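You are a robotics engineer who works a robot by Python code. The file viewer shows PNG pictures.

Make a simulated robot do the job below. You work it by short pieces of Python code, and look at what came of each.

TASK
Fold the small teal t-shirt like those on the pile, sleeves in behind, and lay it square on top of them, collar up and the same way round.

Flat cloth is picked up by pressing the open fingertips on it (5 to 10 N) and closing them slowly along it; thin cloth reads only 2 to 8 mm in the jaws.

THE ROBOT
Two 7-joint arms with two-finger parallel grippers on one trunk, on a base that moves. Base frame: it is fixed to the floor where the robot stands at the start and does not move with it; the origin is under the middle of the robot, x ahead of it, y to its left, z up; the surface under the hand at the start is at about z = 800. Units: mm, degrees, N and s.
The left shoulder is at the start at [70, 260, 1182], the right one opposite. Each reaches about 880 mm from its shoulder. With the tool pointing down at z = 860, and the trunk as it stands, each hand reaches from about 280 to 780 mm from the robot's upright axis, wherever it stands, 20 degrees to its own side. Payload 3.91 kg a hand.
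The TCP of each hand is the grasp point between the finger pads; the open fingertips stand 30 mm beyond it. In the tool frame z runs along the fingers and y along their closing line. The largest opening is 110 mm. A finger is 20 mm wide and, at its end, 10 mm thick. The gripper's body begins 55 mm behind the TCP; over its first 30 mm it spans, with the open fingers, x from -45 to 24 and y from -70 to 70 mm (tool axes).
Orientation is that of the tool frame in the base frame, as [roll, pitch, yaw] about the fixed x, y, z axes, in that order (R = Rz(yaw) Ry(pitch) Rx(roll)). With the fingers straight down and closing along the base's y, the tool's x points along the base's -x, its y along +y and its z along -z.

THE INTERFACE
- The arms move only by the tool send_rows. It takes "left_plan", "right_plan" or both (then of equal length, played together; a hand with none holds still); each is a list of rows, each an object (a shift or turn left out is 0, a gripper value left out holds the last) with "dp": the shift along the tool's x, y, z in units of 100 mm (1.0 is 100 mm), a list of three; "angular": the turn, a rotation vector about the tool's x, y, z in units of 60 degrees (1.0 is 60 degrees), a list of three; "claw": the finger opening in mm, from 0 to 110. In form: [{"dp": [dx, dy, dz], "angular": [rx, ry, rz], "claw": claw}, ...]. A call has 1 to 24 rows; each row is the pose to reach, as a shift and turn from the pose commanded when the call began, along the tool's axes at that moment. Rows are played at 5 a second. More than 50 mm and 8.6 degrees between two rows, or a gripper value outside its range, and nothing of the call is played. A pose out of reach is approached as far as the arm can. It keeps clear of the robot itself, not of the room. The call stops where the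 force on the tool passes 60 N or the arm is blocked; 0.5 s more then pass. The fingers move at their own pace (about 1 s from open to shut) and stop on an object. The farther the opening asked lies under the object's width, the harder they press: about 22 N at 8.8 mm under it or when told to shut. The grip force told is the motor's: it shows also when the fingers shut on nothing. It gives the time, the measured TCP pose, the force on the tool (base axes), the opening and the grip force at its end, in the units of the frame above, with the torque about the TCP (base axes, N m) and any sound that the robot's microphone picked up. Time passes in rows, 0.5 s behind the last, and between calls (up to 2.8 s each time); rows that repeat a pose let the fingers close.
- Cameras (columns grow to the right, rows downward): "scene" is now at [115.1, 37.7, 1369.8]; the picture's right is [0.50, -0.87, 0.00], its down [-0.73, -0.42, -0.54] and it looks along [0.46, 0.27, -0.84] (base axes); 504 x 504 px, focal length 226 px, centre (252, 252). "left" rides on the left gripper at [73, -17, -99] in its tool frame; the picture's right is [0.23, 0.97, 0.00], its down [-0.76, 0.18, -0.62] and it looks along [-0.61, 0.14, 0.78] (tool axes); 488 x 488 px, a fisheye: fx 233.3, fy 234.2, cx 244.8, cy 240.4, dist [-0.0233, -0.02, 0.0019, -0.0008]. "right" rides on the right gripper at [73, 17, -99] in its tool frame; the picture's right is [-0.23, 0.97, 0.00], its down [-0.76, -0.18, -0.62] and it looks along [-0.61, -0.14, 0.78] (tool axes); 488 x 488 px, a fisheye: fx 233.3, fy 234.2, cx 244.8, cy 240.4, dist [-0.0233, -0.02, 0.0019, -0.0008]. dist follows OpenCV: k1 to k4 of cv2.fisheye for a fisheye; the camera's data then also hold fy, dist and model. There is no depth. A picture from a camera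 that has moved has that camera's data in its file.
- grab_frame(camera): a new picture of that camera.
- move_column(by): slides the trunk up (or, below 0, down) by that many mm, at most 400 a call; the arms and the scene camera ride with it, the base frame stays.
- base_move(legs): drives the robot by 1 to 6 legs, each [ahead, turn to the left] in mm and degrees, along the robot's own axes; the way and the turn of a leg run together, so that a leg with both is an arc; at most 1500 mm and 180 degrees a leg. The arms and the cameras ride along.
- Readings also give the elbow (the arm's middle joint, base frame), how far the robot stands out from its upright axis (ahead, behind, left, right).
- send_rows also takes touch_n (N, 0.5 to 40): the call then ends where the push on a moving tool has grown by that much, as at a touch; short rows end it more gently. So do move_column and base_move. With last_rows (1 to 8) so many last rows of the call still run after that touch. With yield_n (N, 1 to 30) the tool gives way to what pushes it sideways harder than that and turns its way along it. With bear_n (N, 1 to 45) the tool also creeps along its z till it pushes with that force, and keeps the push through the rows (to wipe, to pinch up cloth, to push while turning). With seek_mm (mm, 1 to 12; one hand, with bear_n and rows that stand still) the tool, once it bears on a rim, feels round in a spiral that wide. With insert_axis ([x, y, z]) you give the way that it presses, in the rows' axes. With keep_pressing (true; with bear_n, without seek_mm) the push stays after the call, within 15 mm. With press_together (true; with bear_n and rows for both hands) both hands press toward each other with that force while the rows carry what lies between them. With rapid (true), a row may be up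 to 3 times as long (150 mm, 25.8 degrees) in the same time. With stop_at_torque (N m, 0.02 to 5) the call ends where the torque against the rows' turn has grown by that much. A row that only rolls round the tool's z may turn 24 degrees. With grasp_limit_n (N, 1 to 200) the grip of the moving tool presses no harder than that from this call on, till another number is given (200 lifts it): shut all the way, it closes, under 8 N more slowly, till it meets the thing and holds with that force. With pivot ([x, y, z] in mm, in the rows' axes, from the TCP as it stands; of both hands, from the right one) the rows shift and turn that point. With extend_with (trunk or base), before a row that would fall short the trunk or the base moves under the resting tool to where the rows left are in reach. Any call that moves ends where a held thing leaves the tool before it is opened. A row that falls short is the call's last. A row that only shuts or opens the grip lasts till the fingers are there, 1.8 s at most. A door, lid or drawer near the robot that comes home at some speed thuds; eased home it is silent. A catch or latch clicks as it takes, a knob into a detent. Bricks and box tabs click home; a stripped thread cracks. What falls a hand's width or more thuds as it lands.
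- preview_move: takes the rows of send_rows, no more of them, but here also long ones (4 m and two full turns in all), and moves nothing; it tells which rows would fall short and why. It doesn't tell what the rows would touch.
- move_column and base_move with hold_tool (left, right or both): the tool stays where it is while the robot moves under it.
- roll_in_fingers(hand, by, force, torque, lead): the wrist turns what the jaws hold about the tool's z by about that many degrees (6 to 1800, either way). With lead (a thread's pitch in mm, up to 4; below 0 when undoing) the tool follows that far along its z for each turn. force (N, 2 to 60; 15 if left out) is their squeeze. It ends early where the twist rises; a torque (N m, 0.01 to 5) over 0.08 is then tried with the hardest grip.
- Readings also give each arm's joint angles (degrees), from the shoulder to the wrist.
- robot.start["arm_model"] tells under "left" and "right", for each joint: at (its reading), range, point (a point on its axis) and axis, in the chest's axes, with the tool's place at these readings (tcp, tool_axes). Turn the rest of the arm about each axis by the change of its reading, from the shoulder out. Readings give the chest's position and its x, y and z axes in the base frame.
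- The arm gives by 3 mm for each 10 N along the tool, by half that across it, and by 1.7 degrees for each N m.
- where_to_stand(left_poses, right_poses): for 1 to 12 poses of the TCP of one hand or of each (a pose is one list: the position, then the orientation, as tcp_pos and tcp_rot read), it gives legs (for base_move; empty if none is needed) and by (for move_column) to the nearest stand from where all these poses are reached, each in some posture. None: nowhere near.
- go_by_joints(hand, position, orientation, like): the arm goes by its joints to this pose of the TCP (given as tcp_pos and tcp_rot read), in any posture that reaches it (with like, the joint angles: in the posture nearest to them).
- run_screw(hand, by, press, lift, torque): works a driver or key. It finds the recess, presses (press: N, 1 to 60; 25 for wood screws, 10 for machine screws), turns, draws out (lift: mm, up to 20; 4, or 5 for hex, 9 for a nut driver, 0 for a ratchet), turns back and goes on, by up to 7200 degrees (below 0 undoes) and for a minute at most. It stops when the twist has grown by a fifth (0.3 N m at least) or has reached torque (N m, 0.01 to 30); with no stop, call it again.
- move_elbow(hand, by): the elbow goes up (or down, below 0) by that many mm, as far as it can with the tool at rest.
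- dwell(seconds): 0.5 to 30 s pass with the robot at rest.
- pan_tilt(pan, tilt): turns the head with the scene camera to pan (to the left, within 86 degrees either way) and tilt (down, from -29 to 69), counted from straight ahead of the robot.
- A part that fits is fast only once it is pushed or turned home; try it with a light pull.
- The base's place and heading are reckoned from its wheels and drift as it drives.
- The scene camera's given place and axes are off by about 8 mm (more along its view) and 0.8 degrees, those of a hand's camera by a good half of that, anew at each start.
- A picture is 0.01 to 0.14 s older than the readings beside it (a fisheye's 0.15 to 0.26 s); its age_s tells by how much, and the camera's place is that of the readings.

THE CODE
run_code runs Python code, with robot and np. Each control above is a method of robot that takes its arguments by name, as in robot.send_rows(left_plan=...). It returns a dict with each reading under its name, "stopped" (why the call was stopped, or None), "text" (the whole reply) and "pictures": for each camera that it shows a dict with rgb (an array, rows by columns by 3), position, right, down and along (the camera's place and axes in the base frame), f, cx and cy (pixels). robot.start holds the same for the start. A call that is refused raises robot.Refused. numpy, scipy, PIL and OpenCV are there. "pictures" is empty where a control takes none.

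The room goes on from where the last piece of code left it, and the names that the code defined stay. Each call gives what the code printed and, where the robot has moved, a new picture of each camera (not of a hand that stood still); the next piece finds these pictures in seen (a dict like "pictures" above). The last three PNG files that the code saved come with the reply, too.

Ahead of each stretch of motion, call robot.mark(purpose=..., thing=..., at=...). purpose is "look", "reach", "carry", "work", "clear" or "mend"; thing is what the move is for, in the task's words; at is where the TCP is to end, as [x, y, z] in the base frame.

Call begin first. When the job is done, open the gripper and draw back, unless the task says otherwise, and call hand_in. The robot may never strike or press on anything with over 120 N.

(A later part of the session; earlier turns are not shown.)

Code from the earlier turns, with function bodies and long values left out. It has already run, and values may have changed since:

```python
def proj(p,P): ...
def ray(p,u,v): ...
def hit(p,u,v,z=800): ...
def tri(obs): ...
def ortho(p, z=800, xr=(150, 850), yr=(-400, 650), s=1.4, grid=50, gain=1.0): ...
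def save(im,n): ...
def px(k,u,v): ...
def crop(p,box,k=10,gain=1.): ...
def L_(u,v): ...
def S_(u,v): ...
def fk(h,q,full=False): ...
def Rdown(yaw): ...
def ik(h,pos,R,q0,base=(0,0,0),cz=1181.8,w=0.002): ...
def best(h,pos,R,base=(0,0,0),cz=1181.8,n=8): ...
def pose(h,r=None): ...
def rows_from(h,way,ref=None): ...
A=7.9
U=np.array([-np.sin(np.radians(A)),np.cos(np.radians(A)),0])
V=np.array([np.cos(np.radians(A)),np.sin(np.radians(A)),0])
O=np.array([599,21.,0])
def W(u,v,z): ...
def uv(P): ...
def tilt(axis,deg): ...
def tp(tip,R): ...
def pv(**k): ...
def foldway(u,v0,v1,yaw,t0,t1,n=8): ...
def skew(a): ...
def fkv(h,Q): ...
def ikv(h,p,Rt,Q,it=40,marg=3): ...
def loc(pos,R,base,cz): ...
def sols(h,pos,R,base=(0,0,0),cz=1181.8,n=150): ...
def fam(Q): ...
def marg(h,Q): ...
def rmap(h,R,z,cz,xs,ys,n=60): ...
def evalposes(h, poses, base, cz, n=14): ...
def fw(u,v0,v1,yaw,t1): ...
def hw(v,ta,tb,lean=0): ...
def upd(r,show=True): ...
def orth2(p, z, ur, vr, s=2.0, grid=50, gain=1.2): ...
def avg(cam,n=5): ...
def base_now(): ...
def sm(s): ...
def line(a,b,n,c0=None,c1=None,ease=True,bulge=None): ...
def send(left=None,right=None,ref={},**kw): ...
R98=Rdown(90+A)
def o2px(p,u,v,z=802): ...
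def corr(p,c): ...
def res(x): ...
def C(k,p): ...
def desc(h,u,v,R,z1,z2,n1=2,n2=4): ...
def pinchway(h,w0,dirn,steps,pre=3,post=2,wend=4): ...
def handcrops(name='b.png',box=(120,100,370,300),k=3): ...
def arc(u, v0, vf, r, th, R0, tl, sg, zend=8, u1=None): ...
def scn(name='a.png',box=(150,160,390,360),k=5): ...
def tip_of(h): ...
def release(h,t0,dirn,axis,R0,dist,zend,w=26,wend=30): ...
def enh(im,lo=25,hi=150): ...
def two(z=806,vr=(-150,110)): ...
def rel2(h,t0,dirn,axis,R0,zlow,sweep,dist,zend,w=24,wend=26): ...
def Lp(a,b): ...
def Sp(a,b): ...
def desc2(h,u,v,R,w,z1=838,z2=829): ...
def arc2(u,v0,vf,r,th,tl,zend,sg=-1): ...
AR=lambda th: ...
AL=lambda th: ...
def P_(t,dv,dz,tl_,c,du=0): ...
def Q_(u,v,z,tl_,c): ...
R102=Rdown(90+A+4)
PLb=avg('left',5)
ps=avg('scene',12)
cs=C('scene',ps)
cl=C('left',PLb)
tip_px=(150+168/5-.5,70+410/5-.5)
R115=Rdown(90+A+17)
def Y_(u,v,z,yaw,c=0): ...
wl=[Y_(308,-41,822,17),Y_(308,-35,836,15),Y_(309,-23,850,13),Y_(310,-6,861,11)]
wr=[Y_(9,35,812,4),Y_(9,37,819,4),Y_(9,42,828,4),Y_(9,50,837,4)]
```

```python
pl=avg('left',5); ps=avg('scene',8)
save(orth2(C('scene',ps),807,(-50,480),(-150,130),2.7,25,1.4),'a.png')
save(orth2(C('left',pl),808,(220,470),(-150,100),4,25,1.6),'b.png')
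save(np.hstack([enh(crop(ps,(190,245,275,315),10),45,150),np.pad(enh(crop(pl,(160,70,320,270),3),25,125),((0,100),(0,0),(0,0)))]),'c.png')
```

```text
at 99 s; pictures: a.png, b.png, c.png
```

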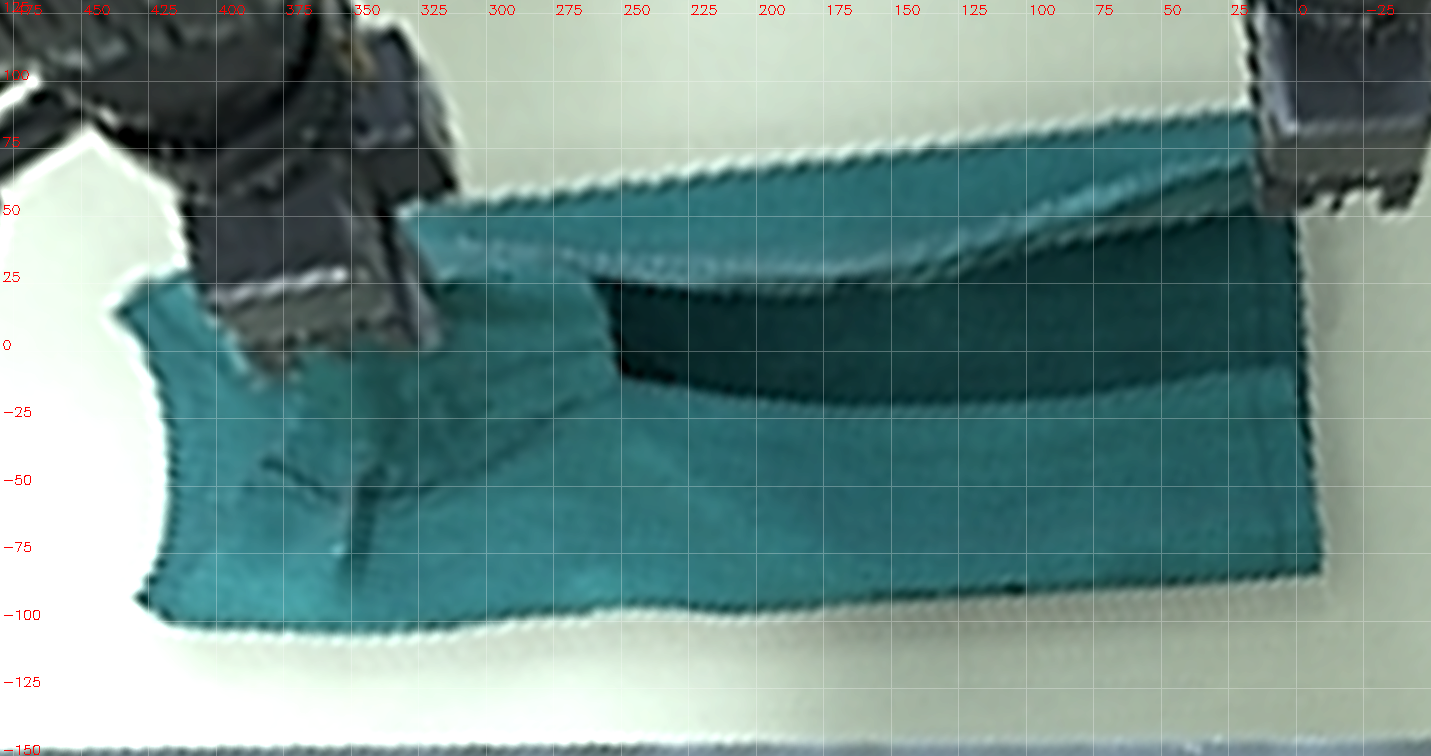

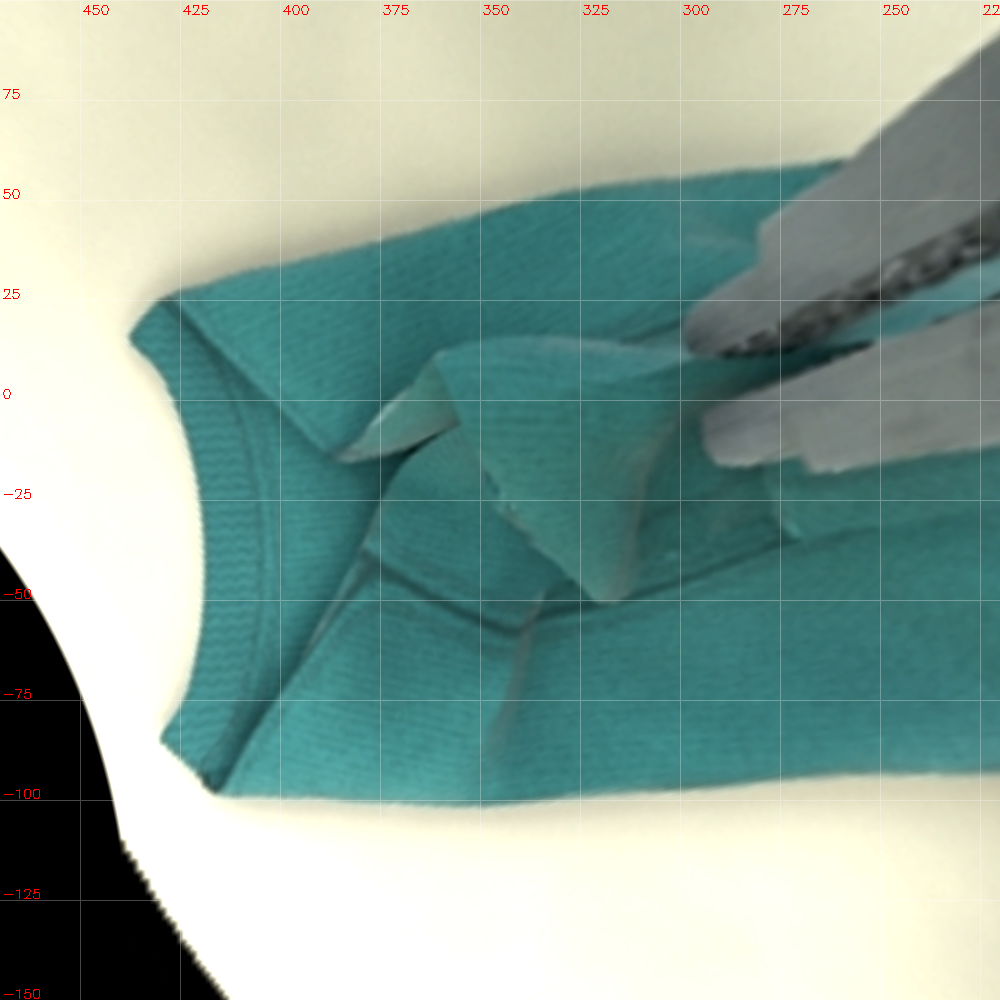

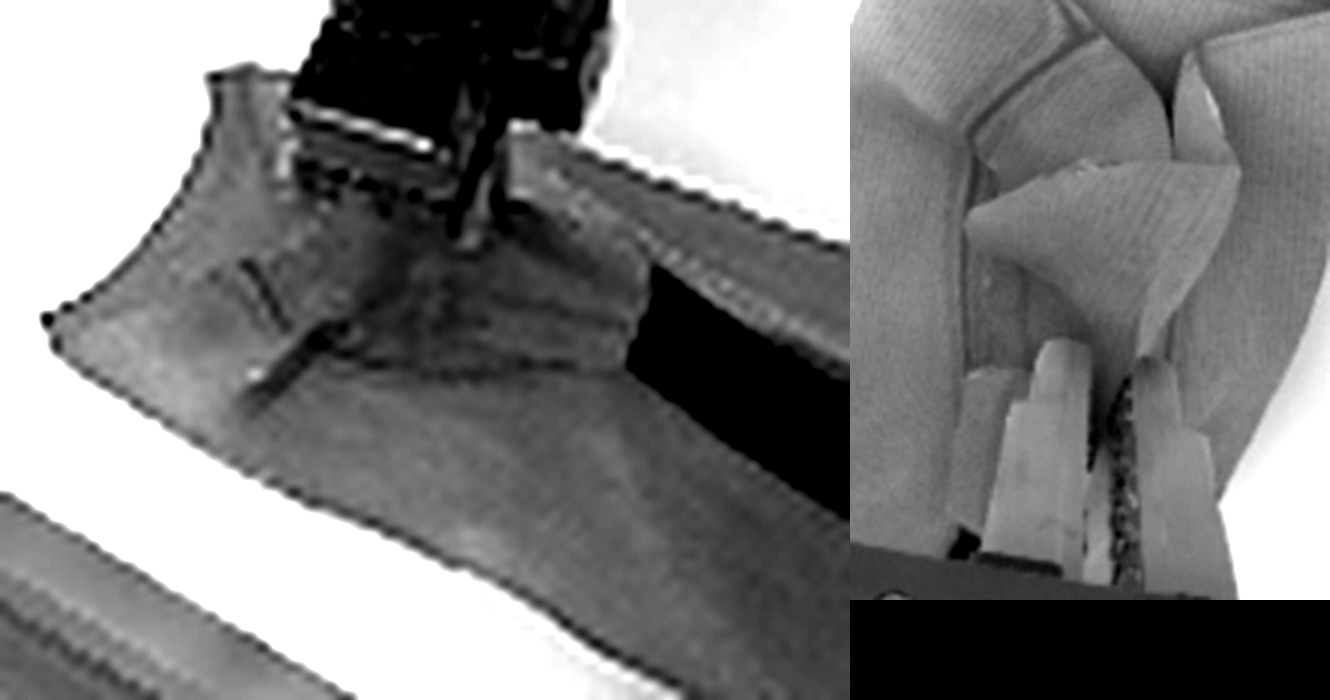

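```python
wl=[Y_(310,-13,852,12),Y_(310,-20,840,12),Y_(310,-24,828,12),Y_(310,-25,819,12),Y_(310,-25,816,12)]+[Y_(310,-25,815,12,c) for c in (14,22,30,38,44)]+[Y_(310,-25,825,12,44),Y_(312,-25,845,10,44),Y_(316,-25,865,6,44)]
wr=[Y_(9,44,831,4),Y_(9,38,824,4),Y_(8,34,817,4),Y_(8,32,812,4),Y_(8,31,810,4)]; wr+=[wr[-1]]*(len(wl)-len(wr))
robot.mark(purpose='mend',thing='sleeves of the teal t-shirt',at=W(310,-25,845).round().tolist())
r=send(wl,wr)
pl=avg('left',5); ps=avg('scene',8)
save(orth2(C('scene',ps),807,(-50,480),(-150,130),2.7,25,1.4),'a.png')
save(orth2(C('left',pl),810,(220,470),(-150,100),4,25,1.6),'b.png')
save(enh(crop(pl,(130,30,380,280),4),25,125),'c.png')
```

```text
stopped: None | t 101.8 | base [195.2, 24.4, 8.2] | chest z 1303.3
  left [530.9, 331.2, 894.8] [-180.0, 0.1, 103.9] F [-0.2, 0.2, 0.0] open 44.2 grip 0.0 q [83.2, 38.5, -116.2, 124.7, -67.1, -21.3, 88.9]
  right [628.1, 33.9, 839.3] [179.7, 0.2, 102.2] F [0.4, 0.1, 0.5] open 2.6 grip 21.8 q [78.2, 3.8, -116.4, 94.0, -63.8, -13.9, -94.3]
at 102 s; pictures: scene, right, left, a.png, b.png, c.png
```

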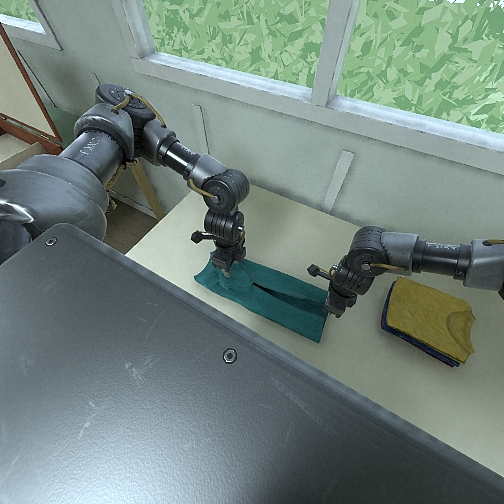

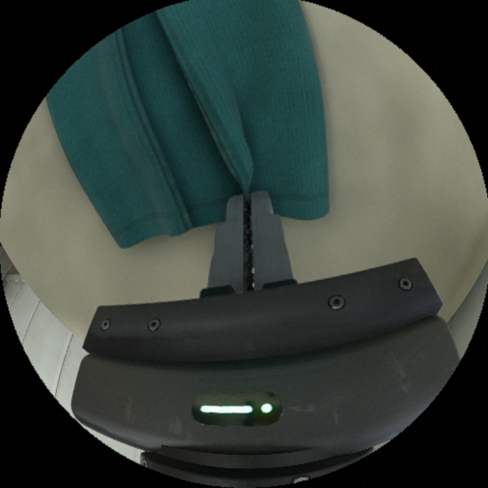

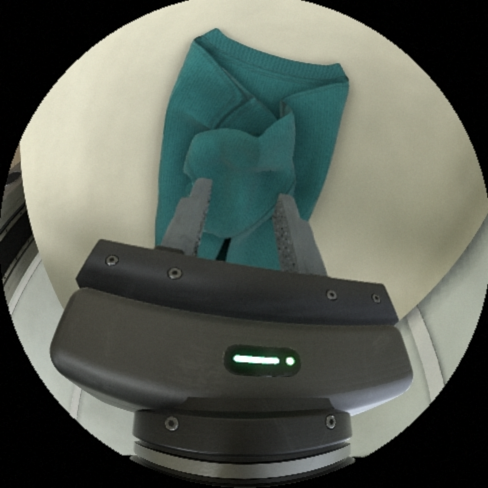

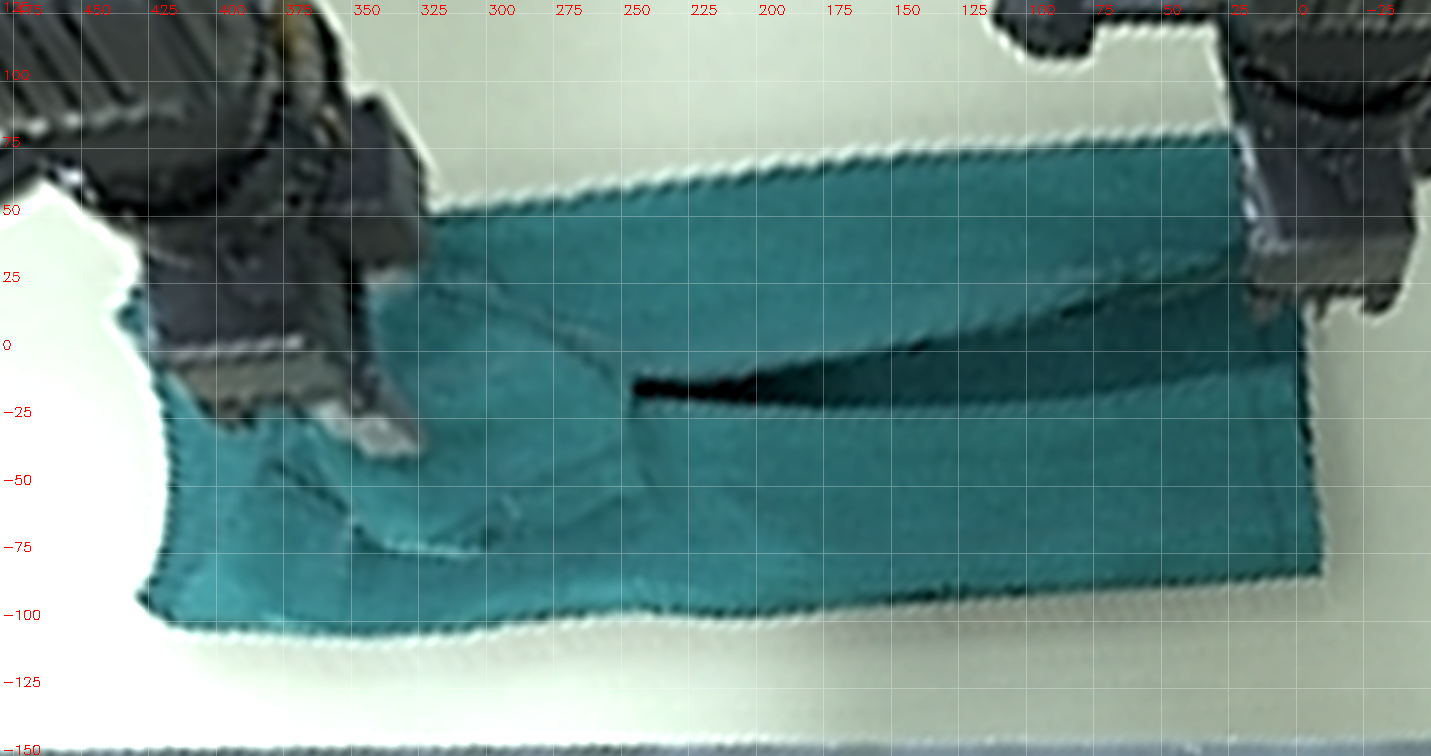

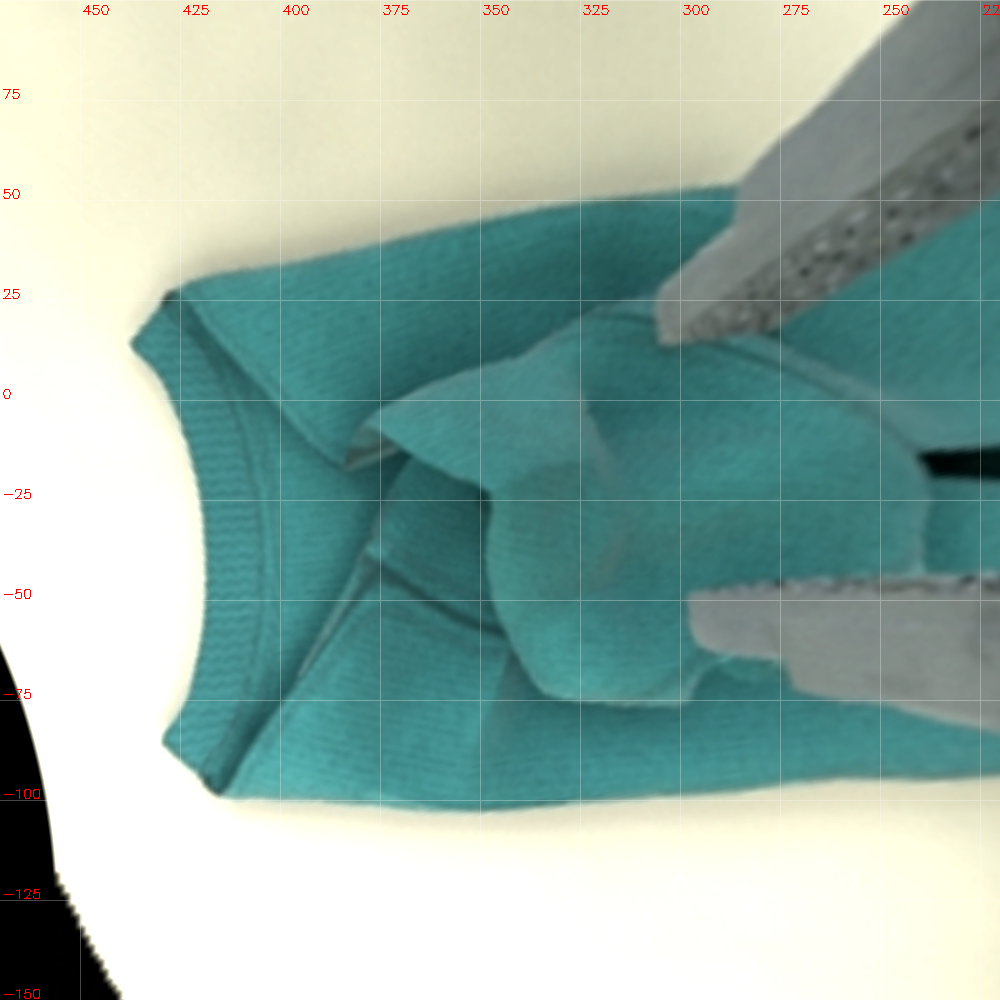

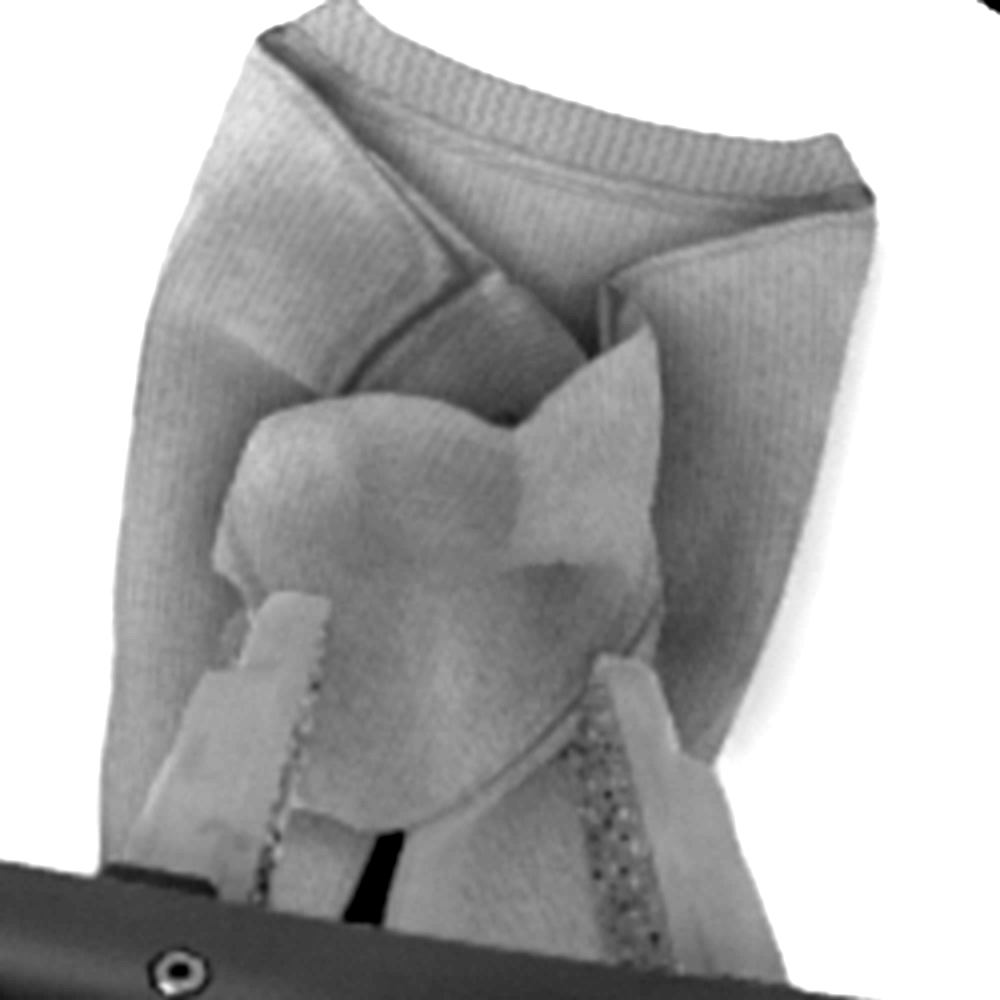

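```python
wl=[Y_(316,-42,860,5,40),Y_(316,-58,848,4,36),Y_(316,-66,832,4,35),Y_(316,-66,821,4,35),Y_(316,-66,816.5,4,35)]
robot.mark(purpose='mend',thing='far sleeve of the teal t-shirt',at=W(316,-52,846).round().tolist())
r=send(left=wl)
p1=avg('left',3)
r=send(left=[Y_(316,-66+(35-max(c,5))/2,816.5,4,c) for c in (29,23,17,11,5,0,0)])
p2=avg('left',3)
save(np.hstack([enh(crop(p,(150,80,330,280),4),25,125) for p in (p1,p2)]),'a.png')
```

```text
stopped: None | t 103.3 | base [195.2, 24.4, 8.2] | chest z 1303.5
  left [490.5, 324.8, 846.5] [-180.0, -0.4, 102.0] F [-0.2, 0.2, 0.4] open 34.9 grip 0.1 q [74.7, 37.8, -118.2, 124.6, -64.6, -30.8, 86.8]
  right [628.3, 33.9, 839.6] [179.7, 0.2, 102.2] F [0.2, 0.2, 0.4] open 2.6 grip 22.2 q [78.2, 3.8, -116.3, 94.0, -63.9, -13.9, -94.3]
stopped: None | t 105.3 | base [195.2, 24.4, 8.2] | chest z 1303.4
  left [505.0, 326.8, 846.6] [180.0, 0.0, 101.9] F [-0.4, 0.1, 0.3] open 3.5 grip 21.9 q [75.1, 38.2, -117.2, 122.3, -63.9, -28.9, 84.1]
  right [628.2, 34.0, 839.6] [179.7, 0.2, 102.2] F [0.0, 0.2, 0.8] open 2.6 grip 22.1 q [78.2, 3.8, -116.3, 94.0, -63.9, -13.9, -94.3]
at 105 s; pictures: scene, left, a.png
```

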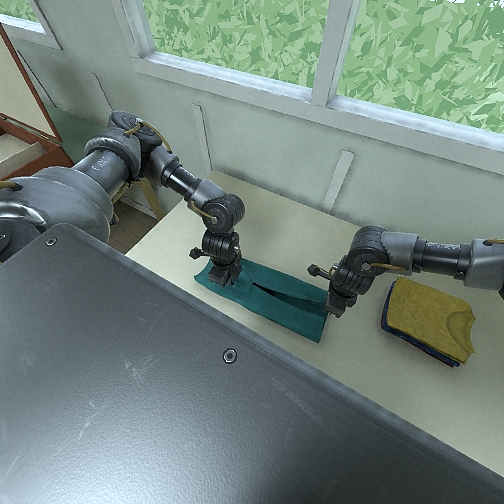

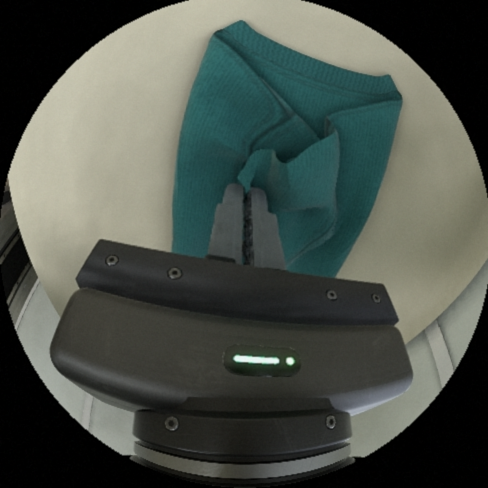

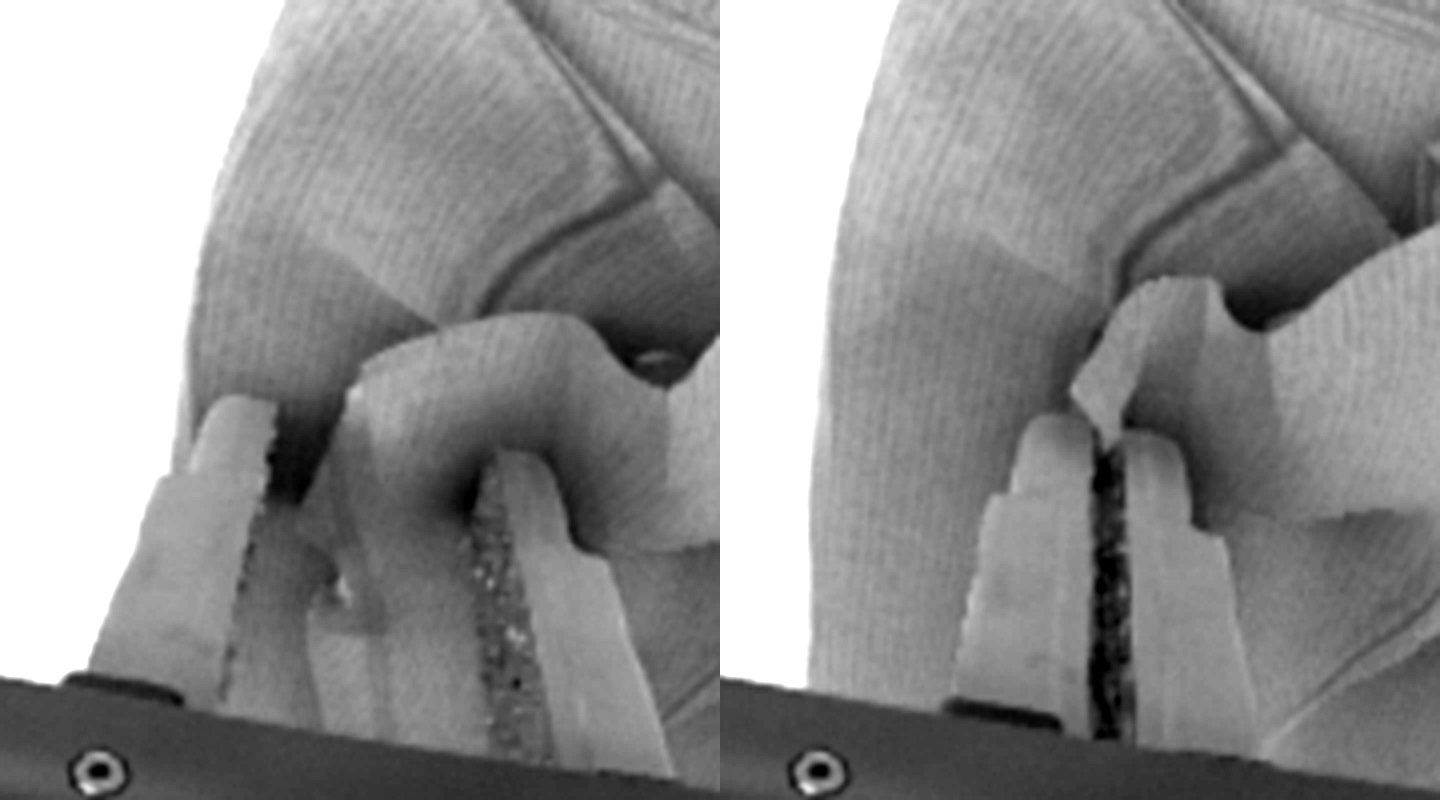

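```python
r=send(left=[Y_(316,-51,824,4),Y_(317,-51,838,4),Y_(318,-50,852,4)],right=[Y_(8,31,812,4),Y_(8,32,815,4),Y_(8,34,819,4)])
pl=avg('left',4); ps=avg('scene',6)
save(orth2(C('left',pl),810,(220,470),(-150,100),4,25,1.6),'b.png')
save(np.hstack([enh(crop(ps,(190,245,275,315),10),45,150),np.pad(enh(crop(pl,(150,60,340,290),3),25,125),((0,10),(0,0),(0,0)))]),'c.png')
```

```text
stopped: None | t 106.4 | base [195.2, 24.4, 8.2] | chest z 1303.4
  left [505.9, 329.2, 882.6] [180.0, 0.0, 101.9] F [-0.2, 0.1, 0.0] open 3.5 grip 21.7 q [79.7, 39.1, -116.0, 127.5, -67.9, -25.8, 89.0]
  right [631.4, 33.0, 849.4] [179.9, -0.2, 101.7] F [0.2, 0.2, -0.2] open 2.6 grip 22.0 q [79.2, 4.6, -115.5, 95.0, -64.3, -13.0, -93.7]
at 106 s; pictures: scene, right, left, b.png, c.png
```

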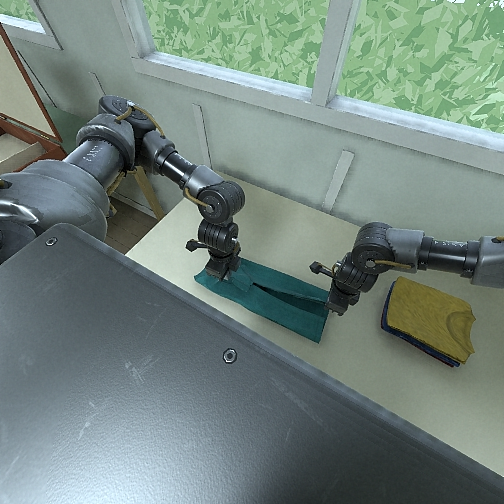

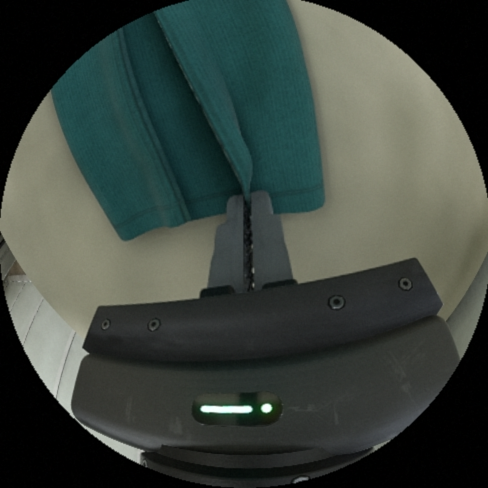

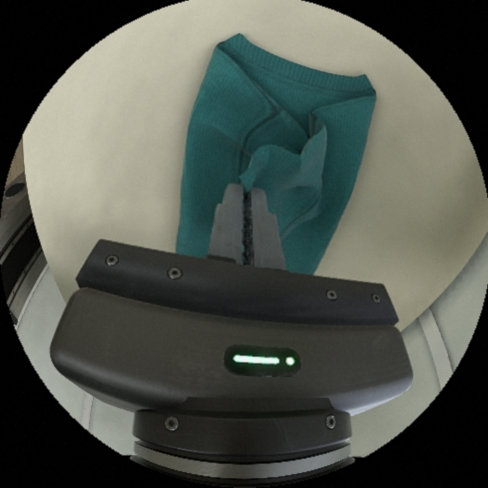

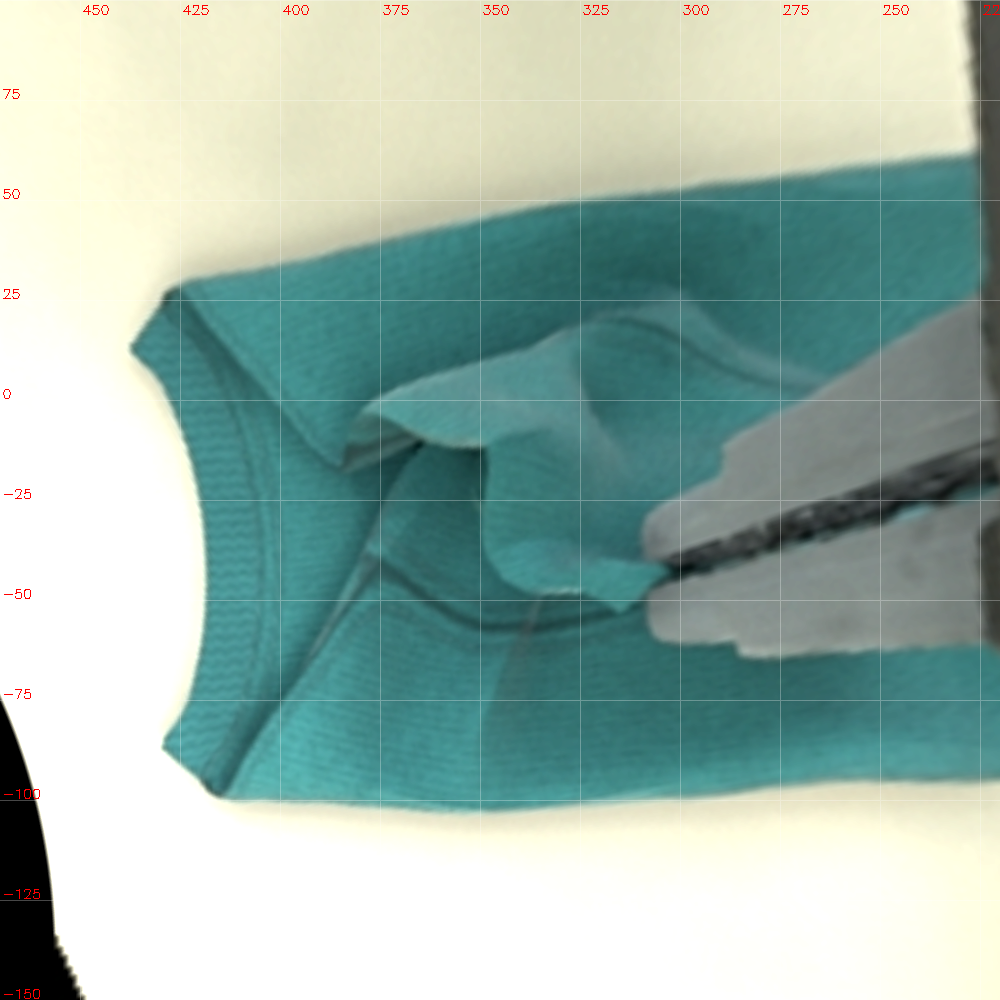

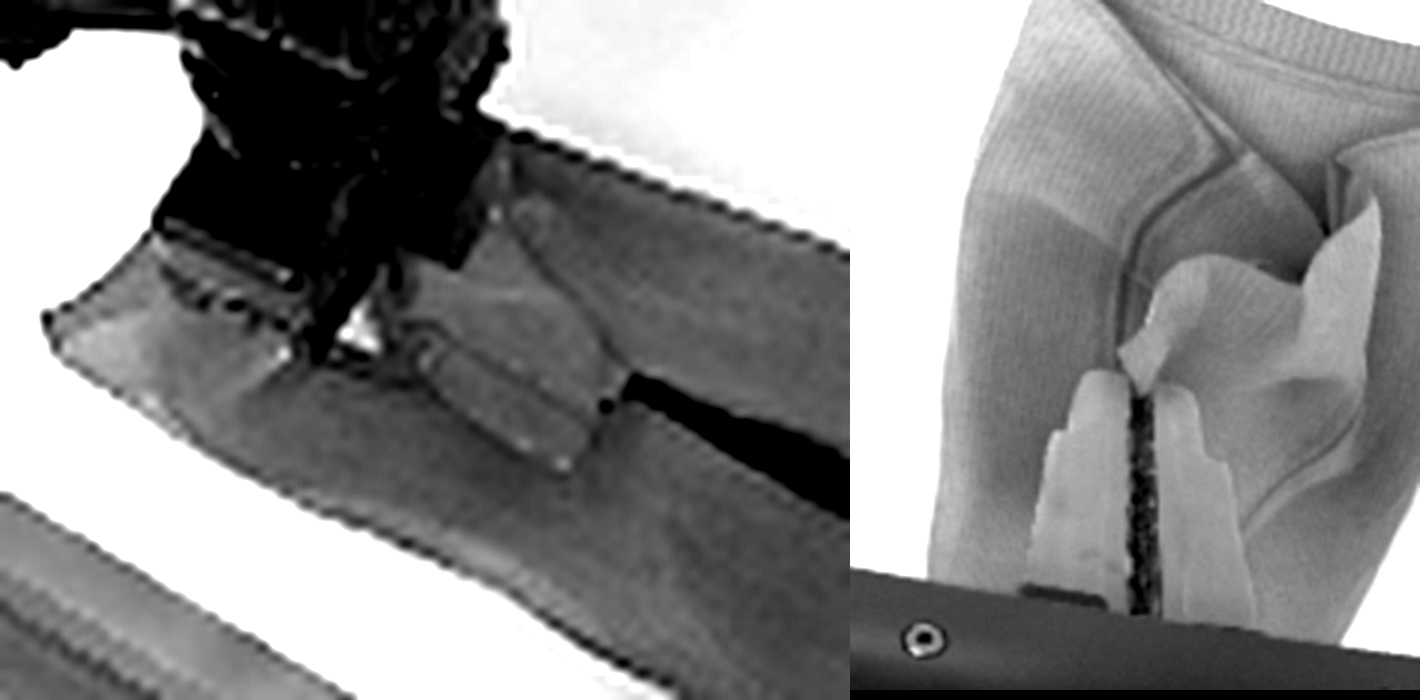

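```python
def setframe(a,o=None):
    global A,U,V,O,R98
    A=a; U=np.array([-np.sin(np.radians(A)),np.cos(np.radians(A)),0]); V=np.array([np.cos(np.radians(A)),np.sin(np.radians(A)),0])
    if o is not None: O=np.array([o[0],o[1],0.])
    R98=Rdown(90+A)
setframe(12.2,W(0,-2,0))
print(uv(tip_of('left')),uv(tip_of('right')))
def P2(u,v,z,c=0,yaw=0,tl=0):
    R=tilt(U,tl)@Rdown(90+A+yaw); return (tp(W(u,v,z),R),R,c)
ul,vl=uv(tip_of('left')); ur,vr=uv(tip_of('right'))
wl=[];wr=[]
for t,kl in [(36,.88),(50,.90),(63,.94),(76,.97),(90,.98),(104,.96),(118,.92),(132,.89),(146,.90),(159,.94),(170,.98),(177,1)]:
    a=np.radians(t); s=(t-25)/152
    wl.append(P2(ul+(329-ul)*min(1,2*s),80-148*kl*np.cos(a),803+148*kl*np.sin(a)))
    kr=1-.06*np.sin(2*a)**2
    wr.append(P2(ur,88-54*kr*np.cos(a),804+54*kr*np.sin(a)))
pv(left=wl,right=wr)
robot.mark(purpose='mend',thing='far side of the teal t-shirt',at=wl[-1][0].round().tolist())
r=send(wl,wr)
save(orth2(C('scene',avg('scene',5)),805,(-50,480),(-130,280),2.7,25,1.4),'a.png')
two(z=805,vr=(-30,270))
```

```text
[320.76395972 -23.87274722] [ 4.83636835 36.25181449]
every row is in reach
stopped: None | t 109.3 | base [195.2, 24.4, 8.2] | chest z 1305.4
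  left [750.2, 389.6, 840.9] [180.0, 0.0, 101.9] F [-0.3, -0.5, 2.2] open 3.5 grip 22.1 q [79.3, 23.1, -116.0, 61.8, -58.7, 4.9, 46.1]
  right [734.7, 55.2, 835.8] [-180.0, 0.2, 102.2] F [0.4, 0.1, 0.6] open 2.6 grip 22.1 q [78.9, -1.7, -118.3, 65.7, -60.3, 0.8, -113.7]
at 110 s; pictures: scene, right, left, a.png, b.png
```

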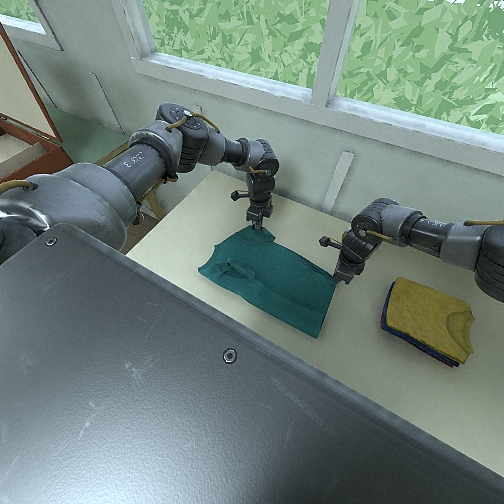

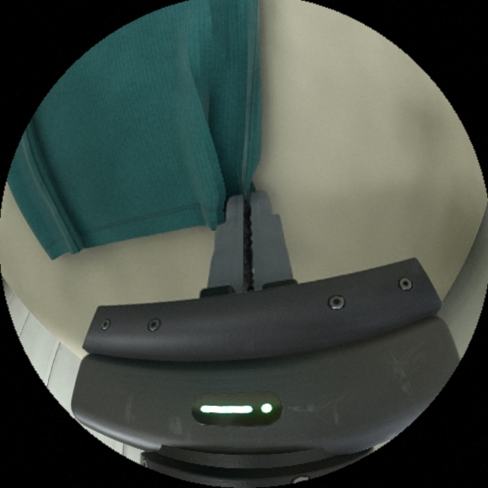

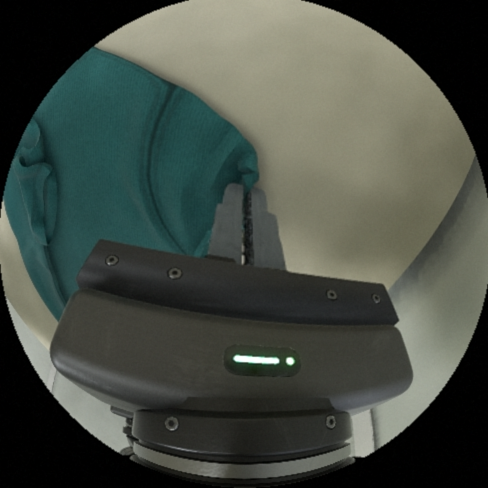

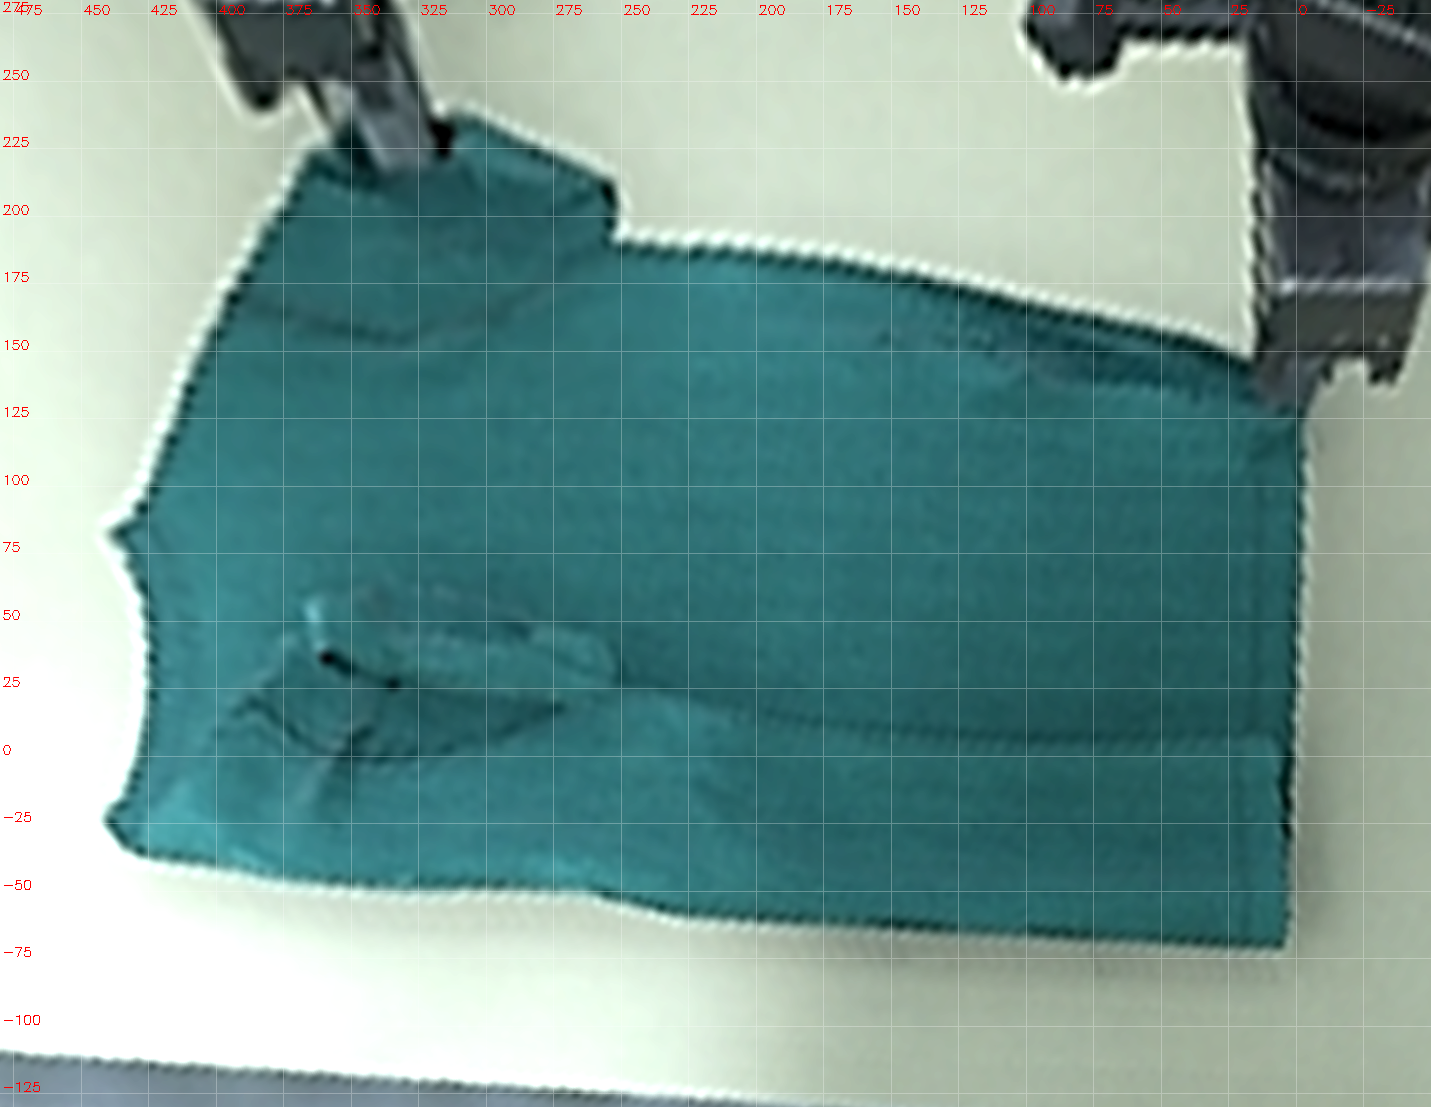

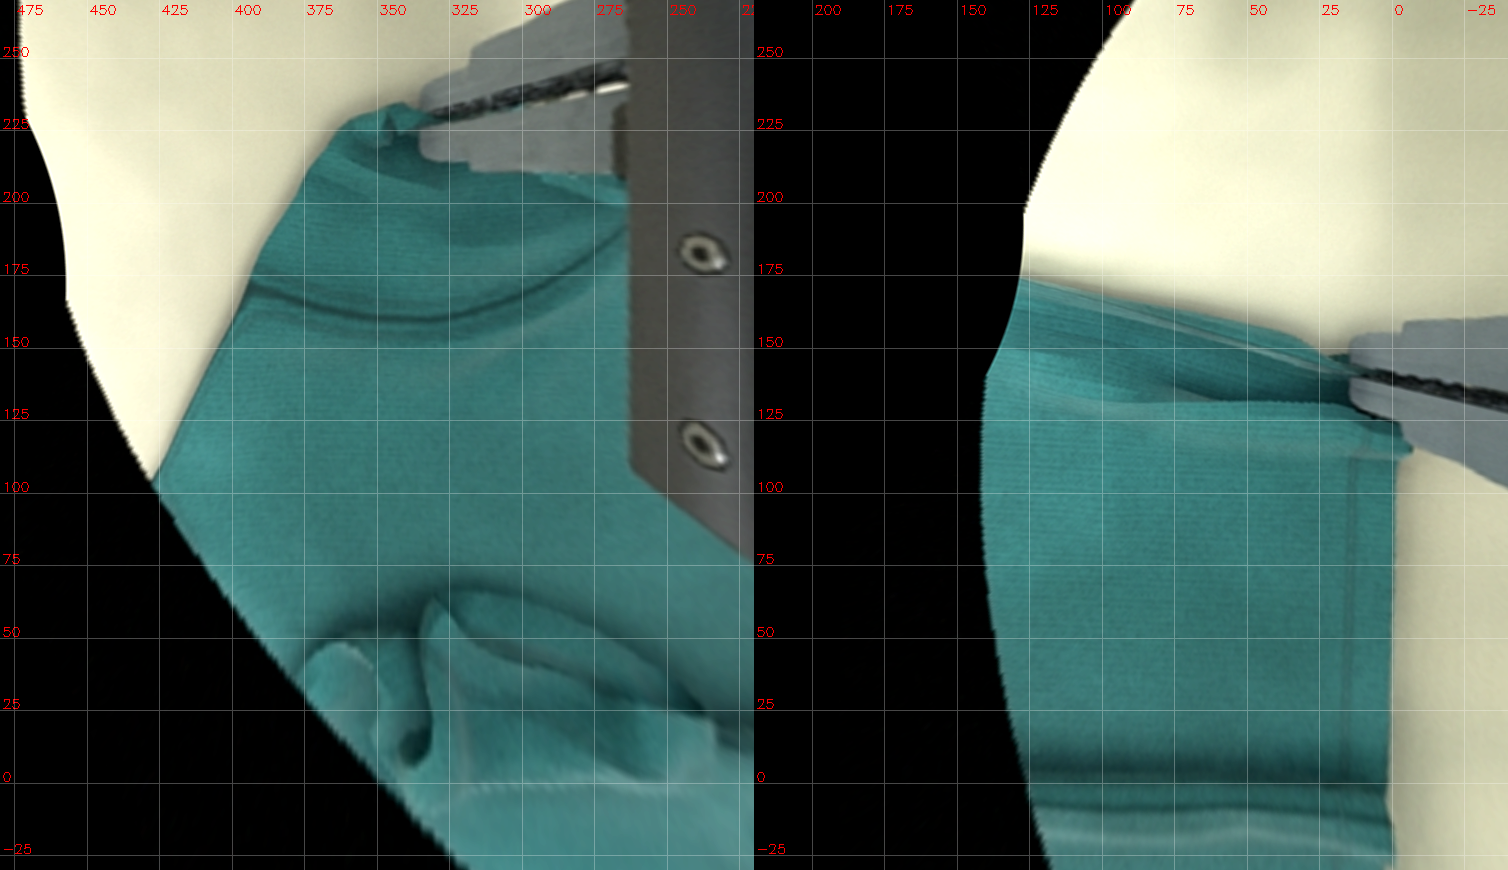

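```python
ul,vl=uv(tip_of('left')); ur,vr=uv(tip_of('right')); print(ul,vl,ur,vr)
wl=[P2(ul,vl,812,12),P2(ul,vl+5,812,22),P2(ul,vl+10,811,28),P2(ul,vl+22,810,28),P2(ul,vl+36,810,28),P2(ul,vl+50,811,28),P2(ul,vl+56,826,28),P2(ul,vl+46,852,28),P2(ul,vl+12,874,30),P2(ul,vl-32,884,30),P2(ul,vl-78,886,30),P2(ul,vl-122,886,30),P2(ul,vl-154,884,32),P2(ul,vl-168,882,32)]
wr=[P2(ur,vr,807,10),P2(ur,vr,808,20),P2(ur,vr+2,809,26),P2(ur,vr+4,814,28),P2(ur,vr+4,826,28),P2(ur,vr+2,842,28),P2(ur,vr-8,856,30),P2(ur,vr-26,864,30),P2(ur+1,vr-50,866,30),P2(ur+2,vr-76,864,30),P2(ur+3,vr-102,860,30),P2(ur+4,vr-124,854,32),P2(ur+5,vr-140,848,32),P2(ur+6,vr-146,845,32)]
pv(left=wl,right=wr)
robot.mark(purpose='mend',thing='near sleeve and hem corner of the teal t-shirt',at=wl[-1][0].round().tolist())
r=send(wl,wr)
ps=avg('scene',8); save(orth2(C('scene',ps),805,(-50,480),(-130,300),2.7,25,1.4),'a.png')
PLa=avg('left',5); PRa=avg('right',4)
save(np.hstack([orth2(C('left',PLa),808,(220,480),(-90,300),2.9,25,1.6),orth2(C('right',PRa),808,(-40,220),(-150,240),2.9,25,1.6)]),'b.png')
save(enh(crop(PLa,(130,70,300,270),6),25,125),'c.png')
```

```text
328.17323195614756 227.67397345656423 4.496171709478876 141.85701516044776
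every row is in reach
stopped: None | t 112.9 | base [195.2, 24.4, 8.2] | chest z 1303.1
  left [585.4, 354.3, 911.2] [-180.0, 0.1, 102.4] F [-0.1, 0.0, 0.2] open 30.7 grip 0.0 q [86.1, 39.9, -113.3, 115.3, -67.5, -13.4, 77.7]
  right [591.0, 30.6, 875.9] [-180.0, 0.1, 102.1] F [0.6, -0.3, 0.1] open 30.4 grip 0.1 q [80.7, 4.1, -113.5, 105.5, -69.1, -15.3, -83.5]
at 113 s; pictures: scene, right, left, a.png, b.png, c.png
```

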